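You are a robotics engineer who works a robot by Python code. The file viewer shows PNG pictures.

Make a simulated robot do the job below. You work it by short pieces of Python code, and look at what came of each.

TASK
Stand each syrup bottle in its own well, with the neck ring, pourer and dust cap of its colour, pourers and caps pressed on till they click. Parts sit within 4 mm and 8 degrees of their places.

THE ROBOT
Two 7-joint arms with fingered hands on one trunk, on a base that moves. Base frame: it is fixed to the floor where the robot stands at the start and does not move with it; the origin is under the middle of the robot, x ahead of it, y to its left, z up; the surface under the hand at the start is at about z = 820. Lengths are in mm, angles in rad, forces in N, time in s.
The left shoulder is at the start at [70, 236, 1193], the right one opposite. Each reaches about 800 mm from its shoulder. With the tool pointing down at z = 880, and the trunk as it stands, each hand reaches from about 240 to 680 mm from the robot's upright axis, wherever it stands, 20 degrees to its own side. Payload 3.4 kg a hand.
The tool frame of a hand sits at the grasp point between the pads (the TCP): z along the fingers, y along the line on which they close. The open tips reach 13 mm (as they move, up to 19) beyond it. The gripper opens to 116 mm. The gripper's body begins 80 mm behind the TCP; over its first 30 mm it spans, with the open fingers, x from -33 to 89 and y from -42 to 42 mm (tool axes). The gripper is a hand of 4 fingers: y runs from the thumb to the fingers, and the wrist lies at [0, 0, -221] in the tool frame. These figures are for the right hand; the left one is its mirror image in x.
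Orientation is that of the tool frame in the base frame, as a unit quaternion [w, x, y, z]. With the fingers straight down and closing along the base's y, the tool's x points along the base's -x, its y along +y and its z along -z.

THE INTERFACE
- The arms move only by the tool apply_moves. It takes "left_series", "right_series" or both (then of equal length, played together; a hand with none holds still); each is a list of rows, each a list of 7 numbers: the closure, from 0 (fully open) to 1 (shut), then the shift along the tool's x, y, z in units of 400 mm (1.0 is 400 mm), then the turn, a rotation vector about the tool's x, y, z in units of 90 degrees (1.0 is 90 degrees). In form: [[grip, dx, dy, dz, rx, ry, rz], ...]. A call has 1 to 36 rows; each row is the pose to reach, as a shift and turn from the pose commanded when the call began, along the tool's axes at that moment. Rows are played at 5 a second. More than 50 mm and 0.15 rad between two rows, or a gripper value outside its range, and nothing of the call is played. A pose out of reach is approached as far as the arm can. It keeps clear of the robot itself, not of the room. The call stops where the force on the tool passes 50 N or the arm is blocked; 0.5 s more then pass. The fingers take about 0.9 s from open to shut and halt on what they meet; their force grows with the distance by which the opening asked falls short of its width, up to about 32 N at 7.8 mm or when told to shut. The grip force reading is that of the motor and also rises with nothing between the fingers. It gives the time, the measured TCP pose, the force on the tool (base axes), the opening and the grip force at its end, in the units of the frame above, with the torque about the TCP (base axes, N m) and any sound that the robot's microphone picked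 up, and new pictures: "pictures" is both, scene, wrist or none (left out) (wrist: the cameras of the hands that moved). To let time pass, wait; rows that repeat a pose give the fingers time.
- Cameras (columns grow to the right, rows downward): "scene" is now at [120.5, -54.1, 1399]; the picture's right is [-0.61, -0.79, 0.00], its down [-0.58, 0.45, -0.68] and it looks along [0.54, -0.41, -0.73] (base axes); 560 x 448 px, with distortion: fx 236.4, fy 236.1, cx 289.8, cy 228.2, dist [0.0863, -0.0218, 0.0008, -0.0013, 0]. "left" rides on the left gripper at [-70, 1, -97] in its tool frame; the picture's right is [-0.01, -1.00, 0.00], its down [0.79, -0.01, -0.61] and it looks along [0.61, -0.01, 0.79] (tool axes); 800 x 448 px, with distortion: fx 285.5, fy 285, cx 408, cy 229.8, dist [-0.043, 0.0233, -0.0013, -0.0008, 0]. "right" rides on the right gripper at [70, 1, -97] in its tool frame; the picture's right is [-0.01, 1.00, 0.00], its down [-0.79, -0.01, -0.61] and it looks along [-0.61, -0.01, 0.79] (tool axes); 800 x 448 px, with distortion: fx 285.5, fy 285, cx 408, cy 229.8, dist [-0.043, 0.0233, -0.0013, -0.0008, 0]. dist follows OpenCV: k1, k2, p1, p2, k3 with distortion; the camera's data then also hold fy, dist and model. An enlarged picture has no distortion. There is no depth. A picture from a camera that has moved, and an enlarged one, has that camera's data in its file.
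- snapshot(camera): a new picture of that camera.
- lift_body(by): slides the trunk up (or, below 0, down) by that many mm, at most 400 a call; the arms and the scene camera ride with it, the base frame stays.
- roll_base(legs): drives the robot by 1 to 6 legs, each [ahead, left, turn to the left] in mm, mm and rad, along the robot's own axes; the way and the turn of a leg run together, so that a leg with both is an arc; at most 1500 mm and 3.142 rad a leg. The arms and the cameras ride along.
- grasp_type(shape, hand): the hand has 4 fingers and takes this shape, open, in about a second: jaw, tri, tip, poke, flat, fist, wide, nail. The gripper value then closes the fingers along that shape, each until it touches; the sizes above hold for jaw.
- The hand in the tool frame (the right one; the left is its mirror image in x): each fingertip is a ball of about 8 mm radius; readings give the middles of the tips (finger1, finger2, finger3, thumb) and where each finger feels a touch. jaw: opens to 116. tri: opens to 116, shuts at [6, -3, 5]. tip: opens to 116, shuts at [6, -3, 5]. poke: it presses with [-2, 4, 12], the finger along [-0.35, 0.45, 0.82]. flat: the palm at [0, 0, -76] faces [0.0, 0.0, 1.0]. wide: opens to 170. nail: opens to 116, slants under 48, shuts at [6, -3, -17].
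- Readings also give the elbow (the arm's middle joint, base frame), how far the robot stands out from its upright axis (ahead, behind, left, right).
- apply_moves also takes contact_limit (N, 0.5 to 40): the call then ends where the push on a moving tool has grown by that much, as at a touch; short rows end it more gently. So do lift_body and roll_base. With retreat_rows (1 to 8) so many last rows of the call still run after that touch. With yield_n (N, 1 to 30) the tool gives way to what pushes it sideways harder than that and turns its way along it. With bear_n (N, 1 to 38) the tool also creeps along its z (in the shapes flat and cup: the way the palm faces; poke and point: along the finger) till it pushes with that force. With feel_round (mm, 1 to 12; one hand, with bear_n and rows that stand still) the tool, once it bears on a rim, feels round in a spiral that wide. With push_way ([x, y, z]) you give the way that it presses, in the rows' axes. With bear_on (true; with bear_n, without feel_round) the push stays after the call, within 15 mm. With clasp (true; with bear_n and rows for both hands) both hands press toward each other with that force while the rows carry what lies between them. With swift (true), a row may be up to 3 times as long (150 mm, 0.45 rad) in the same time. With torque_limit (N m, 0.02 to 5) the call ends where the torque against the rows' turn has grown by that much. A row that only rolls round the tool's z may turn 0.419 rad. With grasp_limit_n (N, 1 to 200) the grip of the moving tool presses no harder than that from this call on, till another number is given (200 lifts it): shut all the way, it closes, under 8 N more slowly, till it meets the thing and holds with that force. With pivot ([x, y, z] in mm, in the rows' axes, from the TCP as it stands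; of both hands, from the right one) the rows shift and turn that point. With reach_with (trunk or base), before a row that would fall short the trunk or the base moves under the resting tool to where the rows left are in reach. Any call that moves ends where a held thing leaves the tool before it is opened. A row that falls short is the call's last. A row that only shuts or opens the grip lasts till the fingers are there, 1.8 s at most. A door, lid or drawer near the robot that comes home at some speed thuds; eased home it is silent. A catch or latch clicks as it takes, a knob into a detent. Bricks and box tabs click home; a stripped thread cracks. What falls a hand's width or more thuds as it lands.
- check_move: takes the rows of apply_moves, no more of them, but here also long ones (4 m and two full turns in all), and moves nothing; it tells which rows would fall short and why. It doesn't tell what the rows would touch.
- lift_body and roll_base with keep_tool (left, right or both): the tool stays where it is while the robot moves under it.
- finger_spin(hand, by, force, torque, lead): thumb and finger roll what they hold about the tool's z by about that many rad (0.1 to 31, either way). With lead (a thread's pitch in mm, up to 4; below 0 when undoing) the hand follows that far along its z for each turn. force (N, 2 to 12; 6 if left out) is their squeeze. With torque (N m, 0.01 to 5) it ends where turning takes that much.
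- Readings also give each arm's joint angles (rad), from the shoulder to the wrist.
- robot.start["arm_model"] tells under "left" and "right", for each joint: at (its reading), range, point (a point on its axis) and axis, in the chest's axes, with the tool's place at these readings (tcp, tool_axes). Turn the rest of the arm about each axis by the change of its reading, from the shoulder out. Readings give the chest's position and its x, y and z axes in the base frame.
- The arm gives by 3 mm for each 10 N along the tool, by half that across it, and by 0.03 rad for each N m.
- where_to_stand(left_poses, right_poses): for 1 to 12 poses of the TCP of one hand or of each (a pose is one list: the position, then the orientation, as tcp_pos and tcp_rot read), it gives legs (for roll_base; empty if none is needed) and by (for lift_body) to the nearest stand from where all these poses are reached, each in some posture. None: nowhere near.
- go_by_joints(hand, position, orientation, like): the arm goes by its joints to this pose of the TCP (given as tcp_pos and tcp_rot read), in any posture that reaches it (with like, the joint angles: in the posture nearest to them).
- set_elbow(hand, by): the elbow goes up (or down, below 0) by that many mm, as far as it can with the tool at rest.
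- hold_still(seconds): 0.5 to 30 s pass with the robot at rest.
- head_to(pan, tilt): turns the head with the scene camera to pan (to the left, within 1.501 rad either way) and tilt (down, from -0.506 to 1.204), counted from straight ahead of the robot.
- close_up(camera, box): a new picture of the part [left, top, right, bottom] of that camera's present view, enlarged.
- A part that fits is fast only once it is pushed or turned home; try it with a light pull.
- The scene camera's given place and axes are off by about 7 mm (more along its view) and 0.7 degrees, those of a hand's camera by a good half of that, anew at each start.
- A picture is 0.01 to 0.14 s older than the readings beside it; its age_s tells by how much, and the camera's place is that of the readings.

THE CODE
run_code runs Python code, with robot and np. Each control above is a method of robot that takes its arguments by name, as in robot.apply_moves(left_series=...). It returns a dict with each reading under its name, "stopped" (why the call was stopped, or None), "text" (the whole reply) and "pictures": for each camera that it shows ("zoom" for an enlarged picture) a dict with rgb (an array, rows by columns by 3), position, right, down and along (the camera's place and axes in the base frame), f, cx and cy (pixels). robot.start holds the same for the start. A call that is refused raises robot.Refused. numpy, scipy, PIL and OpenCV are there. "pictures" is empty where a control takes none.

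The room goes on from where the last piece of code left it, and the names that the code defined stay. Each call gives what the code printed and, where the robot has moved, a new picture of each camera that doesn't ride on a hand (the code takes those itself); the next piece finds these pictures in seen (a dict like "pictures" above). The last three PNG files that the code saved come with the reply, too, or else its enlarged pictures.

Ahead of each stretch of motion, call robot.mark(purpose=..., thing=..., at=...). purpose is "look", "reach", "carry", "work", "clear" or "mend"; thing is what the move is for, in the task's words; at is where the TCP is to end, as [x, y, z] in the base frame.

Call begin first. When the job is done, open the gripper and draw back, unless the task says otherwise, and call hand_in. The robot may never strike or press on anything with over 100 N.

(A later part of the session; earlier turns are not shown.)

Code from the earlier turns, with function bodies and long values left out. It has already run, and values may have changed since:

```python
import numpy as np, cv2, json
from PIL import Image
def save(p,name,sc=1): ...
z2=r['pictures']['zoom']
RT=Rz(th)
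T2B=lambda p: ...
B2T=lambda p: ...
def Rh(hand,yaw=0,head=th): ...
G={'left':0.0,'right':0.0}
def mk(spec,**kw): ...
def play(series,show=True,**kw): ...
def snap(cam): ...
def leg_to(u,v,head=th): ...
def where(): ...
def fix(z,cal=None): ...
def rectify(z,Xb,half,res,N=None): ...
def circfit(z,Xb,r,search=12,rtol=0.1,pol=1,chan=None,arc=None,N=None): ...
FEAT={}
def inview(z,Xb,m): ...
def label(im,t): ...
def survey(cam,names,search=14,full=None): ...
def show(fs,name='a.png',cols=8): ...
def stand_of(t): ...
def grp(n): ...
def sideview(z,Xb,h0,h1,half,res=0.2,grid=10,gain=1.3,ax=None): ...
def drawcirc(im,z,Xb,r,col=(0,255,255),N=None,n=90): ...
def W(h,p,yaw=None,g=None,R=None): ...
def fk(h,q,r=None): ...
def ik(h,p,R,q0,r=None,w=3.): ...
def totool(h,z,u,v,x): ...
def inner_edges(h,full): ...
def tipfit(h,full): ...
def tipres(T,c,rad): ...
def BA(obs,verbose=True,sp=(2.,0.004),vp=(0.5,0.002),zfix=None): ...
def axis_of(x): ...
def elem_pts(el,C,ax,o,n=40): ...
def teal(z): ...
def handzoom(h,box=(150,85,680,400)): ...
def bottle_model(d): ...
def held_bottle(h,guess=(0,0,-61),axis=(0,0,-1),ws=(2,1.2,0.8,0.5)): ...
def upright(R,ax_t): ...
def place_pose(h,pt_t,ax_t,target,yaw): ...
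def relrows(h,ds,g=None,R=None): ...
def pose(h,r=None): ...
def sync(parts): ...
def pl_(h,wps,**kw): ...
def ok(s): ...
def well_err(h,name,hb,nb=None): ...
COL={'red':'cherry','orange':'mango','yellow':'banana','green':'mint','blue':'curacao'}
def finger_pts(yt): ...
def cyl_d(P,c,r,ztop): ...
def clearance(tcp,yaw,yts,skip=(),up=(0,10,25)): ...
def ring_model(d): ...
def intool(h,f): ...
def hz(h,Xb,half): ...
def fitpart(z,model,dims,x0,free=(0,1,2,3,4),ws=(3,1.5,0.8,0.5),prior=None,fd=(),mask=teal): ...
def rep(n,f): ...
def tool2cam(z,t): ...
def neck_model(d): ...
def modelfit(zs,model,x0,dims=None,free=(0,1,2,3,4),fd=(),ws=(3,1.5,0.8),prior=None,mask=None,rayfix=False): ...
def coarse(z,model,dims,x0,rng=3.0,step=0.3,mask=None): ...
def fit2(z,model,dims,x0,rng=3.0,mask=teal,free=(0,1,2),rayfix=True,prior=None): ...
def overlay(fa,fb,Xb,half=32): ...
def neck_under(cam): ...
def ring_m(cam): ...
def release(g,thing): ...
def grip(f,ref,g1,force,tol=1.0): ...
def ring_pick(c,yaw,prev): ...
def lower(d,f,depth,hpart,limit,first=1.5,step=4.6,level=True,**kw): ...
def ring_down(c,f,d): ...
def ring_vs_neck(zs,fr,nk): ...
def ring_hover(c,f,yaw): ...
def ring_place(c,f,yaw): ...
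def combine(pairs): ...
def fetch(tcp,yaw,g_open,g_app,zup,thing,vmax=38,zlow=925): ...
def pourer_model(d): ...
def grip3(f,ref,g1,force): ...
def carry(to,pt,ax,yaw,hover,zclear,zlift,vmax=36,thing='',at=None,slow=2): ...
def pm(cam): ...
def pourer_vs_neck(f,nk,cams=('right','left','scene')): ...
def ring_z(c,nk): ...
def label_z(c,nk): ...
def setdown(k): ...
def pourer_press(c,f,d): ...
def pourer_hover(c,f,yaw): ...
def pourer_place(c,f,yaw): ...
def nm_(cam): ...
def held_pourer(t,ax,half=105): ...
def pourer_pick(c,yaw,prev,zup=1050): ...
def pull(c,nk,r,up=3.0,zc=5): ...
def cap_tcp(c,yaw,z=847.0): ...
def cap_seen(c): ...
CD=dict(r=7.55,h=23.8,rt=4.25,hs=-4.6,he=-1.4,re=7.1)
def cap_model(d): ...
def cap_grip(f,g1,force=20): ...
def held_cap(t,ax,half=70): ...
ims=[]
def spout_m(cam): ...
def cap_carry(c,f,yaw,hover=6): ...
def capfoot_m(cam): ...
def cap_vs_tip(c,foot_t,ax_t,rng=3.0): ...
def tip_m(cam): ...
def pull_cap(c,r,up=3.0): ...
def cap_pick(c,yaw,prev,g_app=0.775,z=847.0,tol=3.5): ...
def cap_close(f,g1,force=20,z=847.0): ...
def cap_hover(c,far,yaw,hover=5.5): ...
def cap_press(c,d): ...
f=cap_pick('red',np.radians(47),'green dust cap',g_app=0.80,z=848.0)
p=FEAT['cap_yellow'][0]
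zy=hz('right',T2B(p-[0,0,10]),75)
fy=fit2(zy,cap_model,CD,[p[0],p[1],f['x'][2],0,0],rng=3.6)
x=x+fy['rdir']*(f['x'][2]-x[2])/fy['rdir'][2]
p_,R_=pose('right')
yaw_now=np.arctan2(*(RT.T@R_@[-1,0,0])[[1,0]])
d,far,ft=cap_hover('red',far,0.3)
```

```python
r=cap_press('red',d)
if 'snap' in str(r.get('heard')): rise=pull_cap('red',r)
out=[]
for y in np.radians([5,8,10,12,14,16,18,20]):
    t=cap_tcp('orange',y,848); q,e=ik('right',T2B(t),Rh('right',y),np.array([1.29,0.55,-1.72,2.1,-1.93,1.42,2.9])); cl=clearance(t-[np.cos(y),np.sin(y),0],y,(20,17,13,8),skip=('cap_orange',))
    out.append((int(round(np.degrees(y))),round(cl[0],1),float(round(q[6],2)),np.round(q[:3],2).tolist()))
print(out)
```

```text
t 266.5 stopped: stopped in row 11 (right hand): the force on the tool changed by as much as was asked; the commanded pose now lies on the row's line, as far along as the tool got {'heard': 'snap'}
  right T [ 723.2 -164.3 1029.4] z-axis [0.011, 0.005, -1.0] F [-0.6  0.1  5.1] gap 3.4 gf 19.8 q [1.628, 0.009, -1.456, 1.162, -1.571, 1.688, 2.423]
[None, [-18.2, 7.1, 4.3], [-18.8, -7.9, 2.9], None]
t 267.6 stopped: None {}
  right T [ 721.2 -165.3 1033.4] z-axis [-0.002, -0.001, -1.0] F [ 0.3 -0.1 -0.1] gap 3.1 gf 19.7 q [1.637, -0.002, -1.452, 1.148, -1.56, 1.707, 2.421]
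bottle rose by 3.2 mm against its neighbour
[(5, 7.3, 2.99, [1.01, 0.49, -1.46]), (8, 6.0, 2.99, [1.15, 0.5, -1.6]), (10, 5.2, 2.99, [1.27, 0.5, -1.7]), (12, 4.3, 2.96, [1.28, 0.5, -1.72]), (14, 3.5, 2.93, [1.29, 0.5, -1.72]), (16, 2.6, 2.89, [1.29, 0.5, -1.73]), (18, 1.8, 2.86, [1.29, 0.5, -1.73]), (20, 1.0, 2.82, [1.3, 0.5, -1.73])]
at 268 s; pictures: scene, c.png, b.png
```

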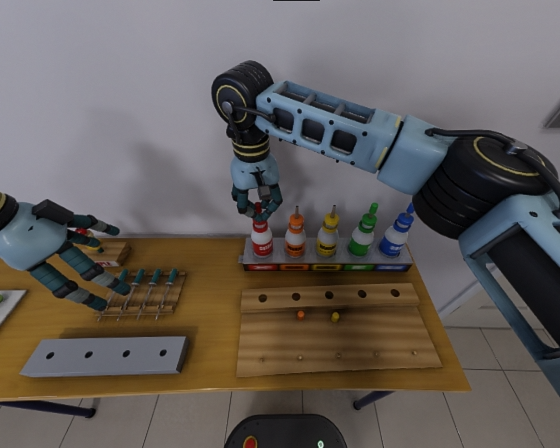

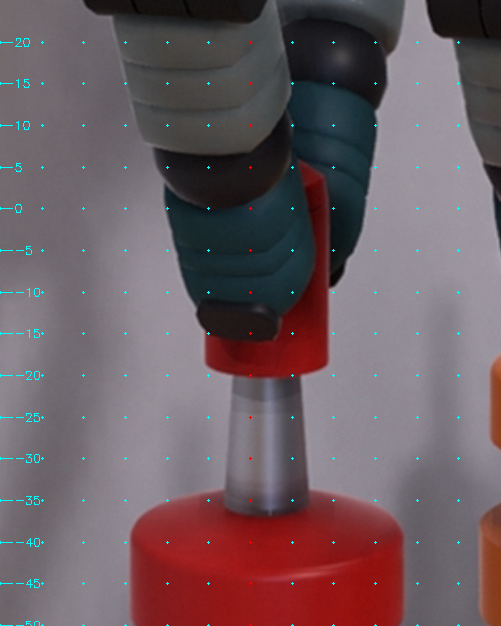

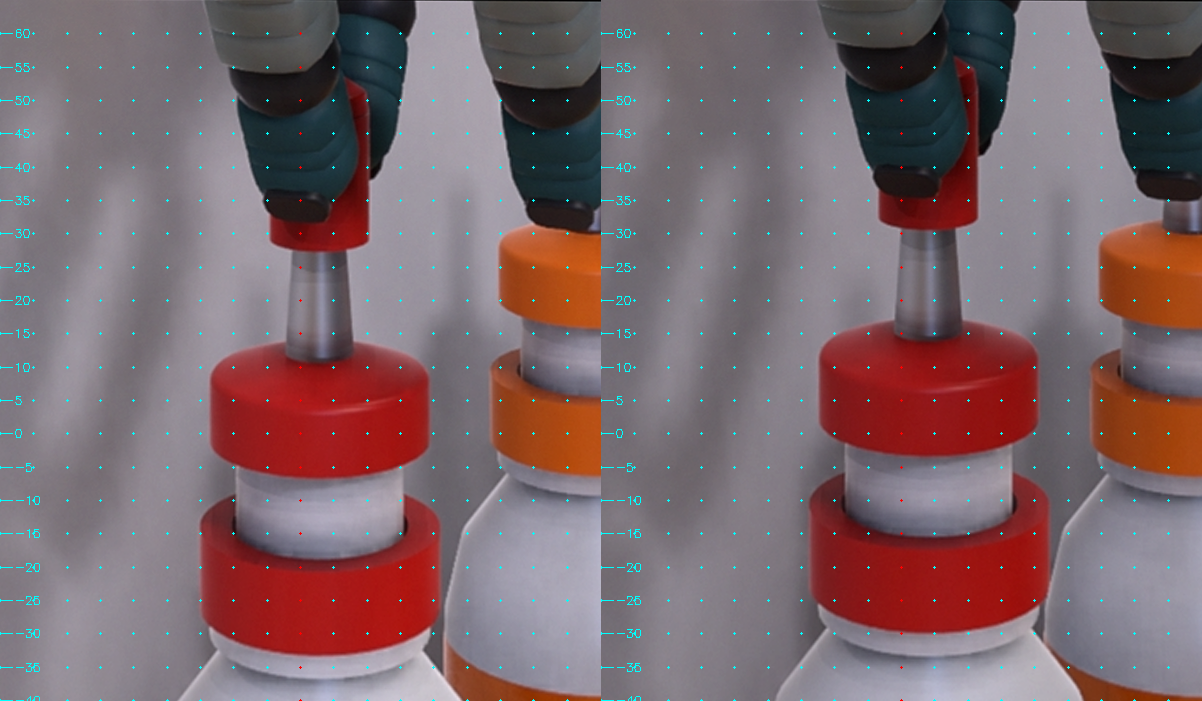

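```python
setdown(3.5)
f=cap_pick('orange',np.radians(14),'red dust cap',g_app=0.79,z=847.5)
if f is not None and f['inl']>0.75 and np.linalg.norm(f['t'][:2]-[-17.4,-0.3])<3.5: far=cap_close(f,0.79,z=847.5)
```

```text
t 268.4 stopped: None {}
  right T [ 722.6 -165.8 1030.3] z-axis [-0.002, -0.001, -1.0] F [-0.8  0.8  0.4] gap 3.1 gf 20.1 q [1.632, 0.002, -1.456, 1.152, -1.562, 1.702, 2.419]
t 269.3 stopped: None {}
  right T [ 722.6 -165.8 1030.5] z-axis [-0.002, -0.001, -1.0] F [ 0.1 -0.2 -0.4] gap 31.7 gf 0.0 q [1.632, 0.002, -1.456, 1.152, -1.562, 1.702, 2.419]
t 272.5 stopped: None {}
  right T [ 556.4 -262.8  870.7] z-axis [0.001, 0.003, -1.0] F [ 0.8 -0.4  0.3] gap 23.2 gf 0.0 q [1.328, 0.506, -1.693, 2.101, -1.88, 1.473, 2.939]
[[19.2, 19.2, 4.8], [-18.7, 20.3, 4.8], [-18.6, -19.9, 5.0], [18.9, -20.3, 5.7]]
cap T [ 572.8 -256.9  850.3] tilt mrad [0. 0.] | tool [-17.4   1.7  19.9] ax [-2.8  1.1] inl 0.96 med 0.045
t 275.2 stopped: None {}
  right T [ 555.1 -258.7  846.2] z-axis [0.0, 0.0, -1.0] F [ 0.   0.1 -0.1] gap 0.0 gf 19.8 q [1.29, 0.487, -1.728, 2.063, -1.934, 1.438, 2.936]
  tips [[18.7, 7.0, 4.4], [-19.2, 13.2, 4.0], [-19.3, -10.8, 4.3], [19.2, -2.9, 3.7]] touch [None, [-17.6, 7.8, 4.2], [-18.6, -6.3, 4.6], None]
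held foot T [ 573.8 -254.   828.3] tilt mrad [0. 0.] | tool [-18.2   0.6  20.2] ax [-3.4  1.1] inl 1.00 med 0.044
at 275 s; pictures: scene, a.png, b.png
```

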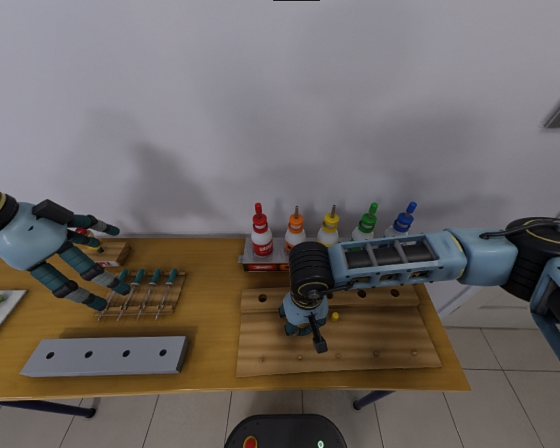

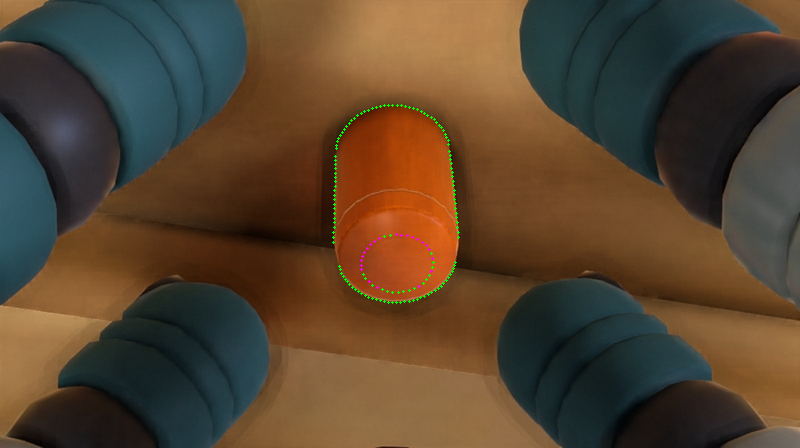

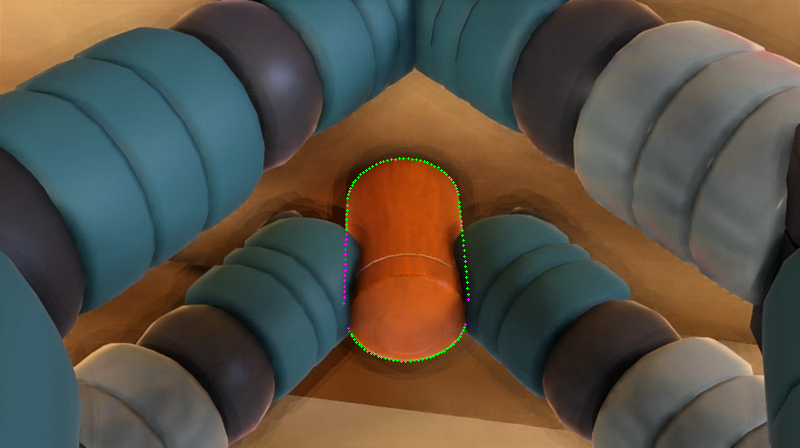

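```python
d,far,ft=cap_hover('orange',far,0.22); print(far['t'])
```

```text
t 278.5 stopped: None {}
  right T [ 722.3 -249.9 1055.5] z-axis [0.004, 0.002, -1.0] F [-0.3 -1.3 -0.3] gap 0.1 gf 21.0 q [1.702, 0.295, -1.477, 1.412, -1.471, 1.716, 2.475]
  touch [None, [-18.2, 7.6, 4.2], [-19.5, -5.9, 3.7], None]
  lean by tool [-3.7 -1.6] lean seen from the side 4 n 71
    right part-target [1.2 0.7 8.5] resid [0.74, 0.18, 0.59] n 80 23 inl 0.94 1.00
    left part-target [0.8 0.7 7.4] resid [-0.01, -0.01, -0.01] n 71 80 inl 0.92 1.00
   combined [0.81, 0.6, 7.39] sd [0.3, 0.28, 0.25]
[-18.3   0.8  20.1]
at 279 s; pictures: scene, a.png
```

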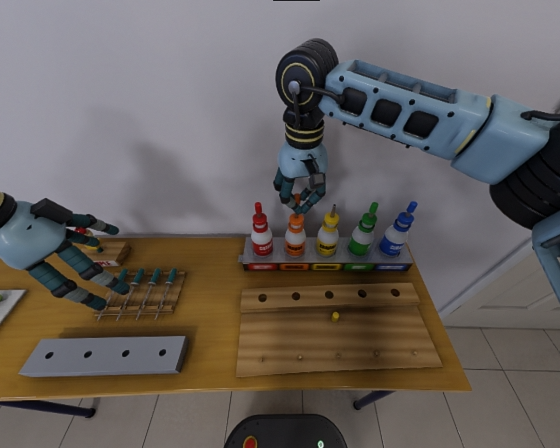

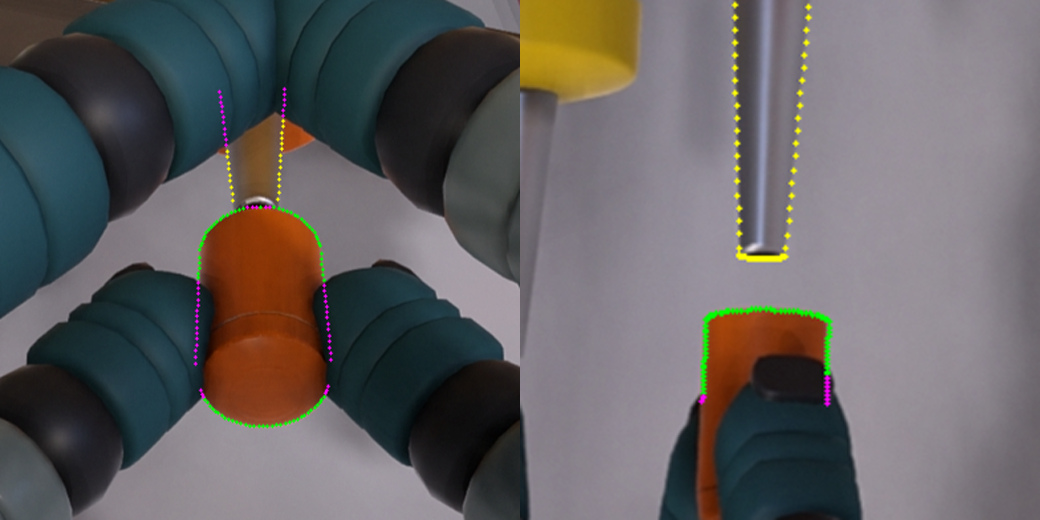

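```python
r=cap_press('orange',d)
if 'snap' in str(r.get('heard')): rise=pull_cap('orange',r)
```

```text
t 281.5 stopped: stopped in row 11 (right hand): the force on the tool changed by as much as was asked; the commanded pose now lies on the row's line, as far along as the tool got {'heard': 'snap'}
  right T [ 722.1 -249.5 1029.3] z-axis [0.009, 0.004, -1.0] F [-0.4 -0.6  5.8] gap 0.1 gf 19.9 q [1.66, 0.311, -1.503, 1.442, -1.506, 1.667, 2.482]
[None, [-18.2, 7.4, 4.1], [-19.1, -6.3, 3.8], None]
t 282.7 stopped: None {}
  right T [ 722.4 -251.3 1033.3] z-axis [0.001, 0.003, -1.0] F [-0.4 -0.4  0.2] gap 0.1 gf 20.2 q [1.667, 0.304, -1.497, 1.428, -1.494, 1.681, 2.477]
bottle rose by 3.3 mm against its neighbour
at 283 s; pictures: scene, c.png, b.png
```

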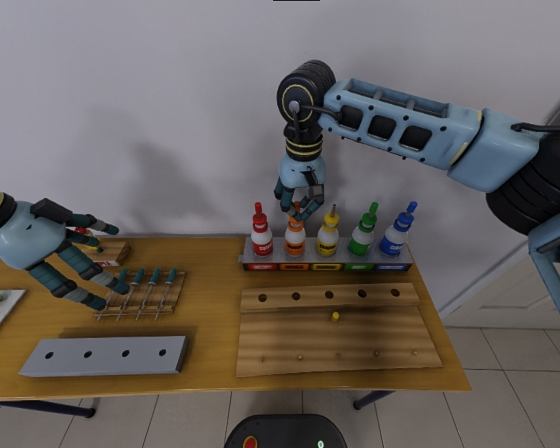

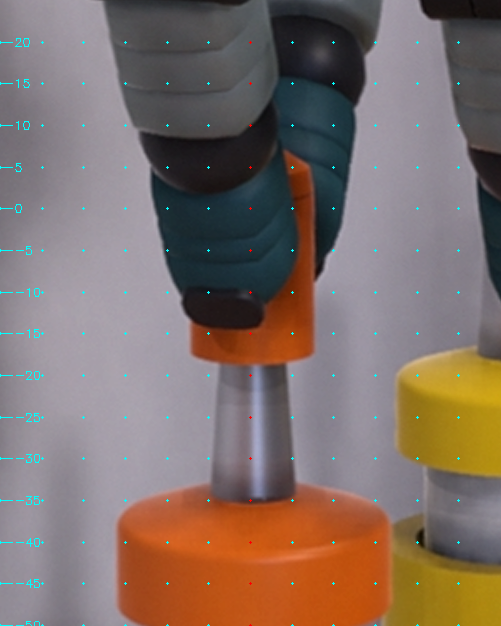

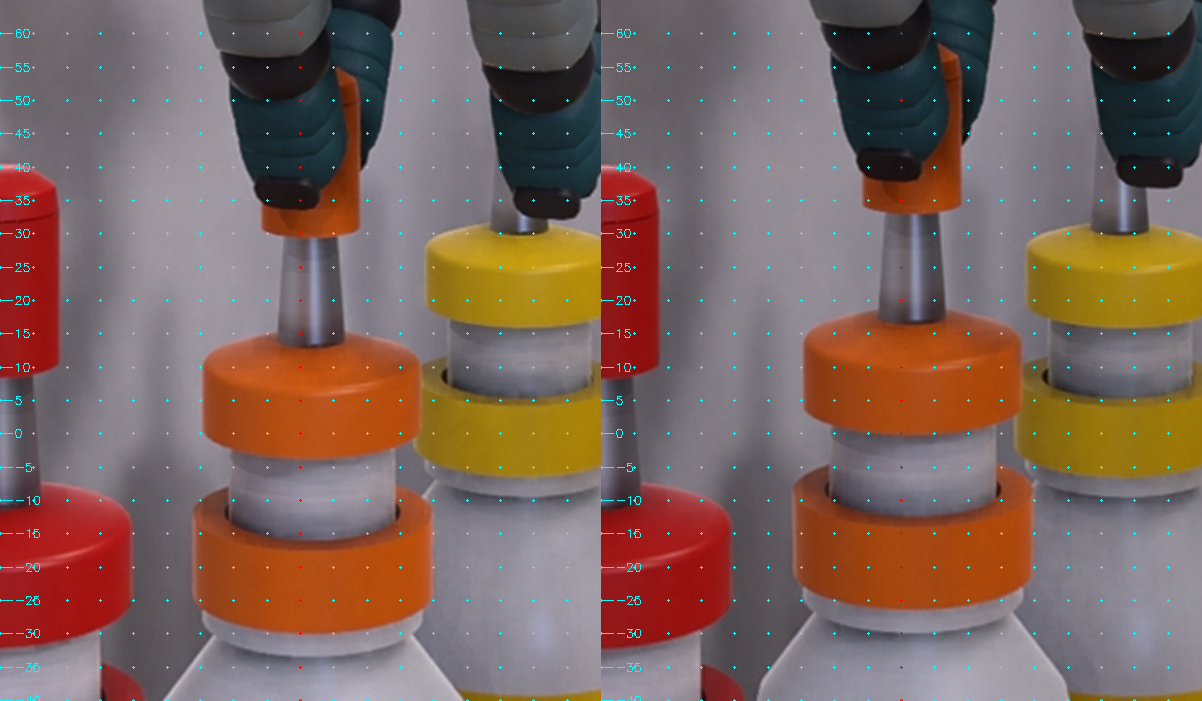

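```python
print(pose('right'))
```

```text
(array([ 467.2, -606.8, 1033.6]), array([[-0.9,  0.4,  0. ],
       [ 0.4,  0.9,  0. ],
       [-0. ,  0. , -1. ]]))
at 283 s; pictures: none, as the robot has not moved
```

```python
setdown(3.7)
f=cap_pick('yellow',np.radians(12),'orange dust cap',g_app=0.79,z=847.5)
print(f['inl'], f['t'])
```

```text
t 283.4 stopped: None {}
  right T [ 722.1 -250.3 1031.4] z-axis [0.001, 0.003, -1.0] F [-0.8 -0.2 -0.2] gap 0.1 gf 20.0 q [1.662, 0.304, -1.499, 1.433, -1.497, 1.676, 2.48]
t 284.4 stopped: None {}
  right T [ 722.1 -250.2 1031.5] z-axis [0.001, 0.003, -1.0] F [-0.3  0.1  0.7] gap 34.0 gf 0.0 q [1.662, 0.304, -1.499, 1.433, -1.497, 1.676, 2.48]
t 287.8 stopped: None {}
  right T [ 552.9 -339.7  869.7] z-axis [-0.001, -0.007, -1.0] F [ 0.4 -0.3  0.6] gap 23.8 gf 0.0 q [1.381, 0.805, -1.751, 2.269, -1.881, 1.422, 2.862]
[[18.4, 19.6, 4.4], [-20.2, 20.0, 3.8], [-18.3, -19.9, 5.4], [18.9, -19.6, 4.9]]
cap T [ 569.2 -336.4  849.9] tilt mrad [0. 0.] | tool [-17.7   1.6  18.3] ax [ 2.2 -4.7] inl 0.97 med 0.059
0.9659863945578231 [-17.7   1.6  18.3]
at 288 s; pictures: scene, a.png
```

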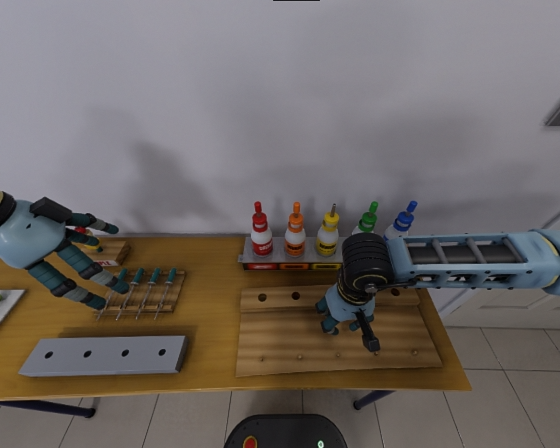

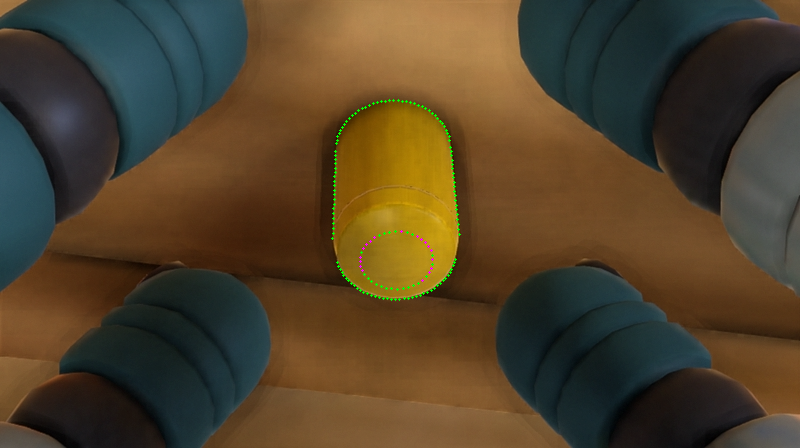

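```python
far=cap_close(f,0.79,z=847.5)
print(far['t'], far['inl'])
```

```text
t 290.6 stopped: None {}
  right T [ 551.4 -339.8  847.3] z-axis [-0.001, -0.007, -1.0] F [-0.4  0.4  1. ] gap 3.6 gf 19.9 q [1.337, 0.785, -1.78, 2.234, -1.941, 1.389, 2.864]
  tips [[18.6, 6.6, 3.1], [-19.2, 13.4, 4.6], [-18.2, -11.1, 3.8], [19.1, -3.7, 3.0]] touch [None, [-18.3, 9.2, 4.3], [-17.5, -4.3, 3.8], None]
held foot T [ 570.3 -332.5  826.3] tilt mrad [1.4 7.1] | tool [-18.4   2.   20. ] ax [-1.6  1.7] inl 0.99 med 0.096
[-18.4   2.   20. ] 0.99
at 291 s; pictures: scene, b.png
```

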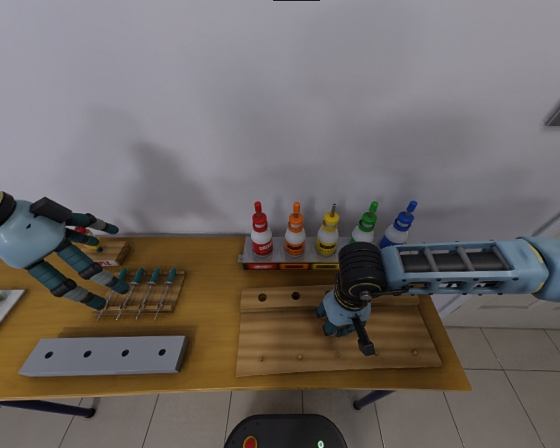

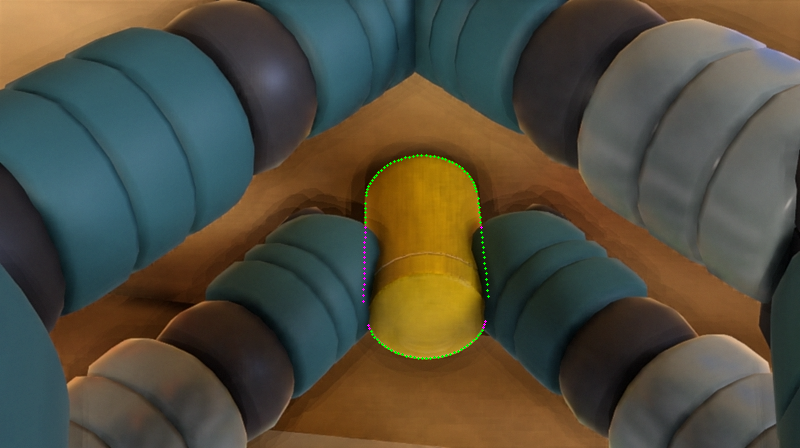

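```python
d,far,ft=cap_hover('yellow',far,0.2)
print(d)
```

```text
t 293.8 stopped: None {}
  right T [ 725.7 -332.3 1056.6] z-axis [0.001, 0.003, -1.0] F [ 0.2  0.8 -0.3] gap 3.6 gf 20.0 q [1.677, 0.546, -1.45, 1.562, -1.48, 1.742, 2.393]
  touch [None, [-18.7, 9.4, 3.5], [-17.6, -4.9, 3.8], None]
  lean by tool [-1.1 -2.6] lean seen from the side 24 n 65
    right part-target [-0.1  0.2  7. ] resid [-0.96, -0.24, -0.77] n 86 20 inl 1.00 0.91
    left part-target [1.1 0.6 7.5] resid [0.02, 0.01, 0.01] n 64 80 inl 0.83 1.00
   combined [1.12, 0.45, 7.45] sd [0.29, 0.23, 0.25]
[1.1 0.4 7.5]
at 294 s; pictures: scene, a.png
```

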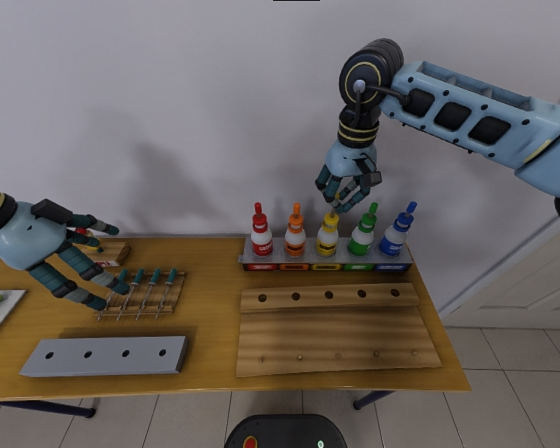

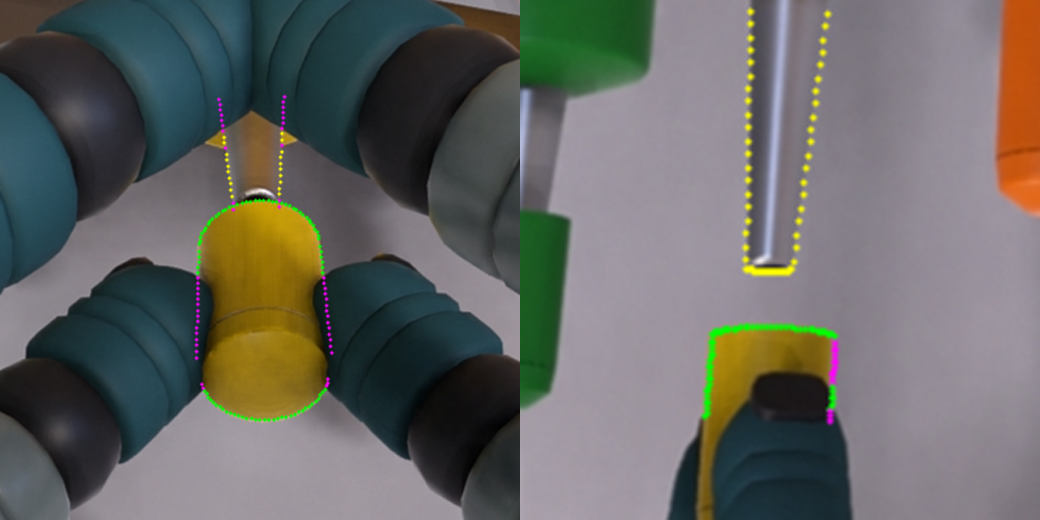

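```python
r=cap_press('yellow',d)
print(r.get('heard'))
if 'snap' in str(r.get('heard')):
    rise=pull_cap('yellow',r)
```

```text
t 296.3 stopped: None {'heard': 'snap'}
  right T [ 722.5 -333.8 1028.6] z-axis [0.011, 0.009, -1.0] F [ 0.5  0.2 14. ] gap 3.9 gf 20.3 q [1.628, 0.567, -1.475, 1.602, -1.524, 1.682, 2.403]
[None, [-18.7, 8.9, 3.9], [-17.5, -5.0, 4.2], None]
snap
t 297.7 stopped: None {}
  right T [ 723.3 -334.8 1033.2] z-axis [0.002, 0.005, -1.0] F [ 0.1  0.8 -0.3] gap 3.1 gf 20.1 q [1.639, 0.562, -1.47, 1.597, -1.51, 1.702, 2.403]
bottle rose by 2.7 mm against its neighbour
at 298 s; pictures: scene, c.png, b.png
```

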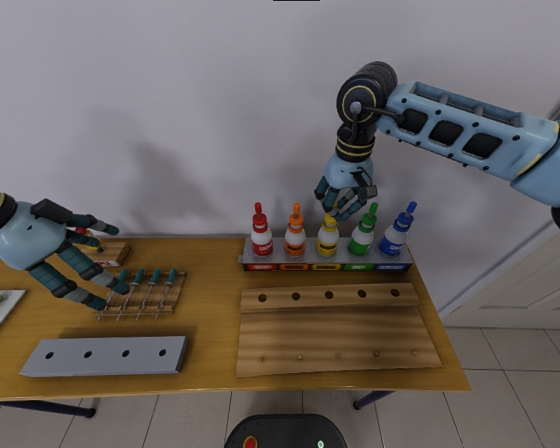

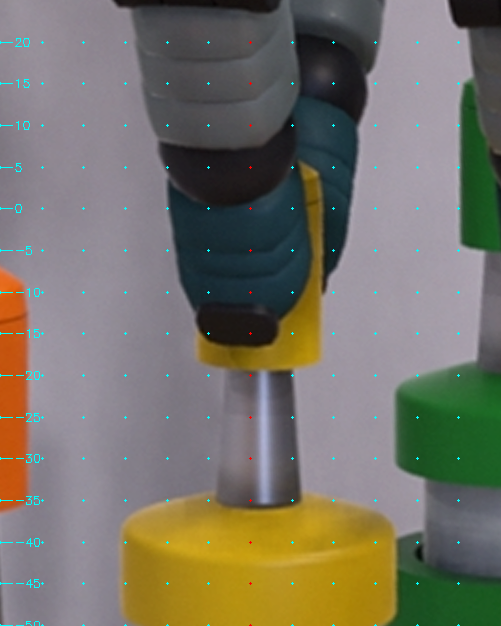

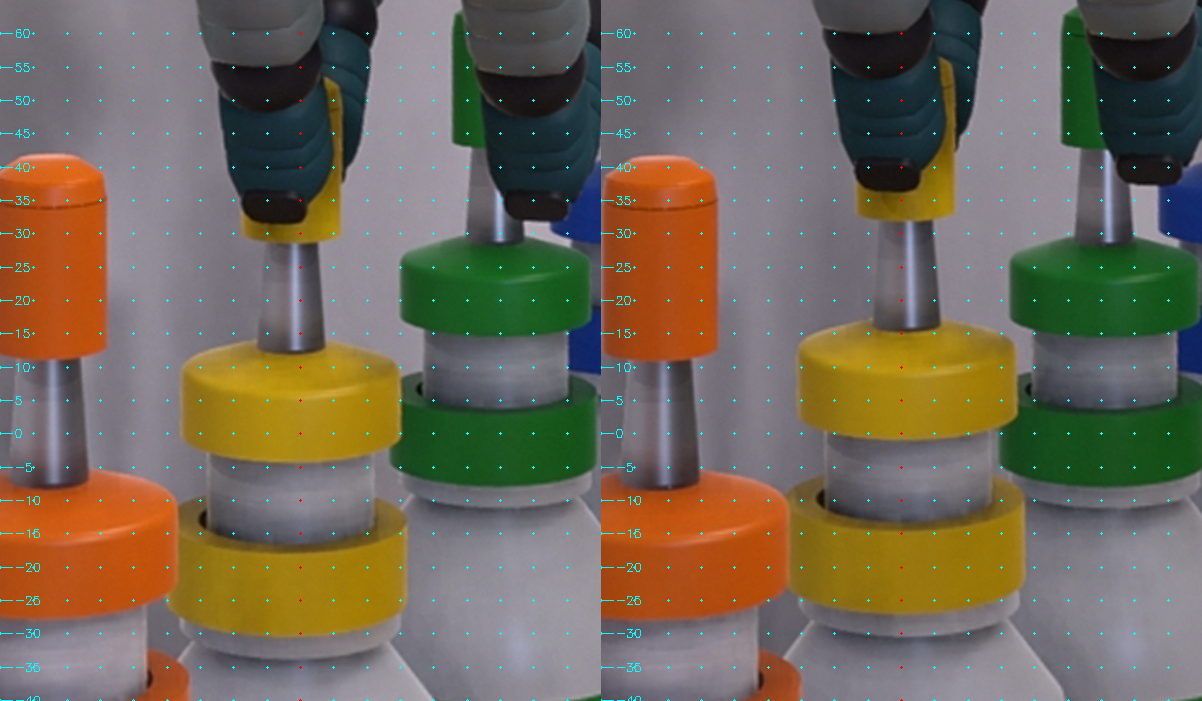

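```python
setdown(3.5)
release(0.72,'yellow dust cap')
p=B2T(pose('right')[0]); print(p)
robot.mark(purpose='clear',thing='yellow dust cap',at=T2B([570,-430,1075]).tolist())
s=mk({'right':[W('right',[p[0],p[1],1065]),W('right',[650,p[1]-30,1075],g=0.3),W('right',[570,-430,1075],0.1,0.0)]})
print(np.round(np.array(s['right_series']),3))
print(ok(s))
```

```text
t 298.5 stopped: None {}
  right T [ 723.4 -334.8 1030.5] z-axis [0.002, 0.005, -1.0] F [ 0.6 -1.1 -0.9] gap 3.1 gf 20.5 q [1.634, 0.562, -1.471, 1.597, -1.513, 1.696, 2.403]
t 299.5 stopped: None {}
  right T [ 723.3 -334.9 1030.6] z-axis [0.002, 0.005, -1.0] F [-0.3  0.3  0.2] gap 32.4 gf 0.0 q [1.634, 0.562, -1.471, 1.597, -1.513, 1.696, 2.403]
[ 723.5 -334.2 1030.6]
[[ 0.7 -0.   0.  -0.  -0.  -0.   0. ]
 [ 0.7  0.  -0.  -0.1 -0.  -0.   0. ]
 [ 0.5  0.1 -0.  -0.1 -0.  -0.   0. ]
 [ 0.3  0.2 -0.  -0.1  0.   0.   0. ]
 [ 0.2  0.3 -0.1 -0.1  0.   0.   0. ]
 [ 0.1  0.4 -0.1 -0.1  0.   0.   0. ]
 [ 0.   0.4 -0.1 -0.1  0.   0.   0.1]
 [ 0.   0.4 -0.2 -0.1  0.   0.   0.1]]
True
at 300 s; pictures: scene
```

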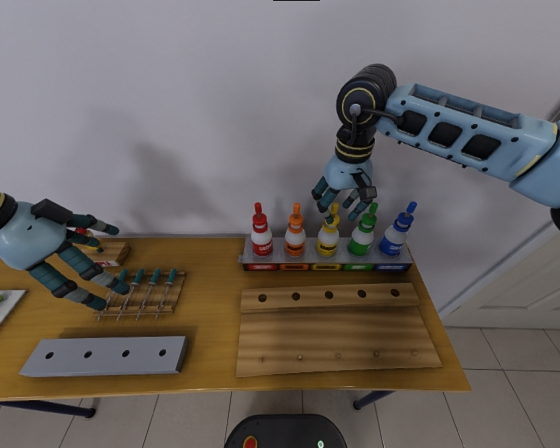

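```python
A=np.array(s['right_series'])
for a in A: print('%.2f'%a[0], ['%.1f'%(x*400) for x in a[1:4]])
okpath=all((-a[3]*400>30) or (np.hypot(a[1],a[2])*400<3 and a[0]>0.68) for a in A)
print(okpath)
if okpath:
    r=play(s)
```

```text
0.72 ['-0.0', '0.1', '-12.8']
0.67 ['9.2', '-1.6', '-31.9']
0.50 ['41.1', '-7.6', '-39.8']
0.32 ['76.1', '-15.9', '-43.8']
0.20 ['108.9', '-30.9', '-44.9']
0.09 ['141.1', '-47.9', '-45.1']
0.03 ['160.4', '-58.1', '-45.2']
0.00 ['169.4', '-62.9', '-45.2']
True
t 301.7 stopped: None {}
  right T [ 570.6 -430.8 1072.8] z-axis [0.004, 0.006, -1.0] F [-0.2  0.5  1.2] gap 115.8 gf 0.0 q [1.703, 1.141, -1.337, 2.3, -1.293, 1.787, 2.66]
at 302 s; pictures: scene
```

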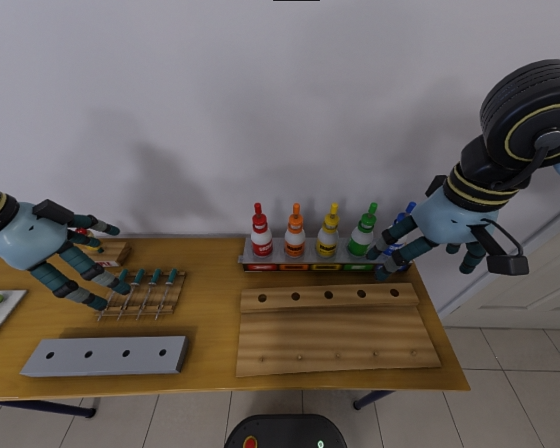

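```python
z1=robot.close_up(camera='scene',box=[228,185,428,295])['pictures']['zoom']
Image.fromarray(z1['rgb']).save('a.png')
z2=hz('right',T2B([741,-380,930]),330)
Image.fromarray(z2['rgb']).save('b.png')
ims=[]
for c in ['red','orange','yellow','green','blue']:
    nk=FEAT['neck_'+COL[c]][0]
    z=hz('left',T2B([nk[0],nk[1],nk[2]+12]),52 if c in('red','orange','yellow') else 42)
    ims.append(sideview(z,T2B(nk),-45,65,28,res=0.17,grid=5)[0])
Image.fromarray(np.hstack(ims)).save('c.png')
```

```text
Traceback (most recent call last):
  File "code116", line 3, in <module>
    z2=hz('right',T2B([741,-380,930]),330)
  File "code48", line 15, in hz
    def hz(h,Xb,half): return zoomat(h,fix(snap(h)),Xb,half,store=False)
                              ~~~~~~^^^^^^^^^^^^^^^^^^^^^^^^^^^^^^^^^^^^
  File "code7", line 11, in zoomat
    z=robot.close_up(camera=cam,box=[int(round(u-hx)),int(round(v-hy)),int(round(u+hx)),int(round(v+hy))])['pictures']['zoom']
      ~~~~~~~~~~~~~~^^^^^^^^^^^^^^^^^^^^^^^^^^^^^^^^^^^^^^^^^^^^^^^^^^^^^^^^^^^^^^^^^^^^^^^^^^^^^^^^^^^^^^
Refused: -124 is not a number from 0 to 800
at 302 s; pictures: a.png
```

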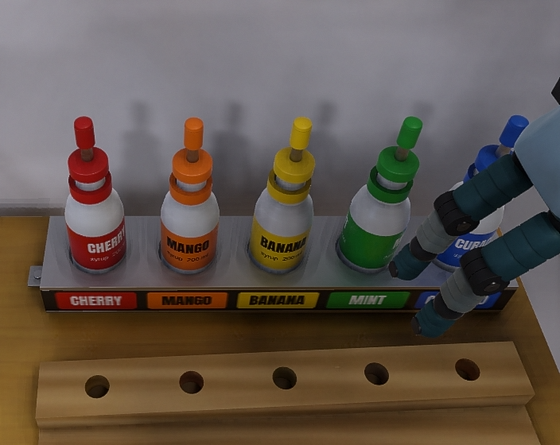

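```python
zr=snap('right'); zl=snap('left')
Image.fromarray(np.vstack([np.rot90(zr['rgb'],2),np.rot90(zl['rgb'],2)])).save('b.png')
ims=[]
for c in ['red','orange','yellow','green','blue']:
    nk=FEAT['neck_'+COL[c]][0]
    z=hz('left',T2B([nk[0],nk[1],nk[2]+12]),56)
    ims.append(sideview(z,T2B(nk),-45,65,28,res=0.17,grid=5)[0])
Image.fromarray(np.hstack(ims)).save('c.png')
```

```text
at 302 s; pictures: b.png, c.png
```

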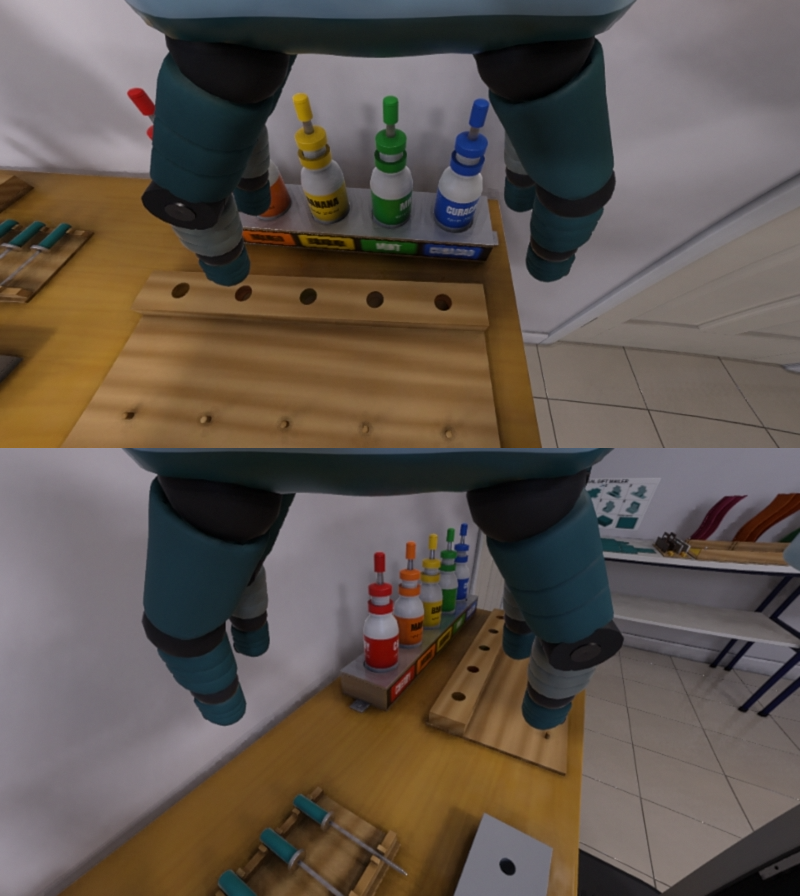

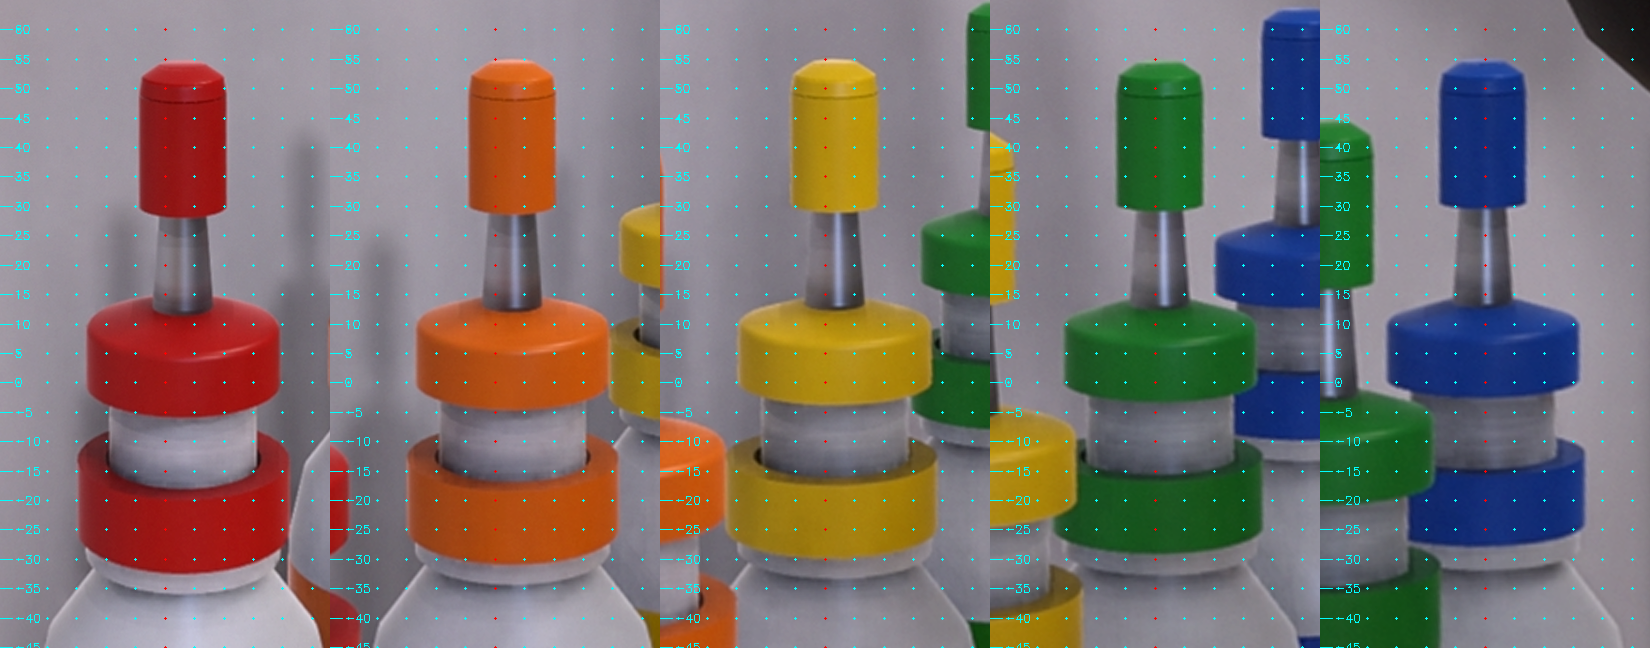

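```python
z=robot.close_up(camera='right',box=[270,170,570,370])['pictures']['zoom']
Image.fromarray(np.rot90(z['rgb'],2)).save('a.png')
z=robot.close_up(camera='scene',box=[0,190,240,390])['pictures']['zoom']
Image.fromarray(z['rgb']).save('b.png')
Image.fromarray(robot.start['pictures']['scene']['rgb']).save('c.png')
r0=robot.hold_still if False else None
print(pose('left')[0], pose('right')[0], G)
```

```text
[ 530.9 -263.7 1044.1] [ 241.2 -673.1 1071.7] {'left': 0.0, 'right': 7.822488834056123e-17}
at 302 s; pictures: a.png, b.png, c.png
```

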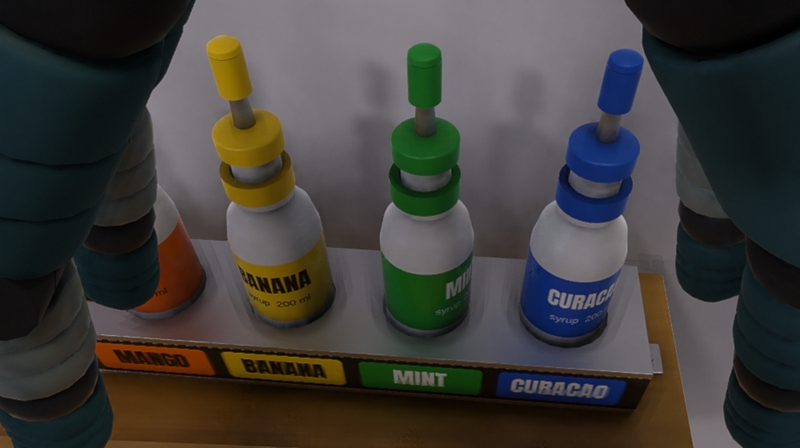

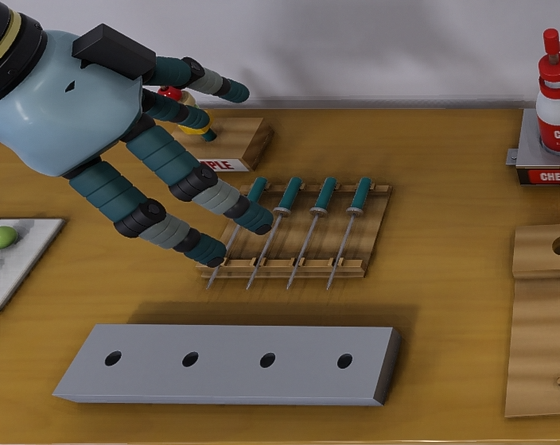

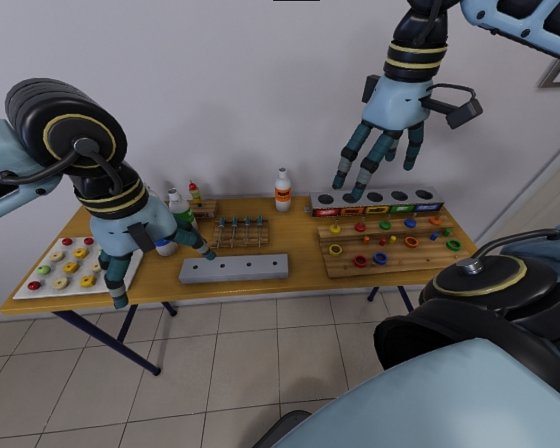

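Request:
hand_in()

```text
Handed in.
```

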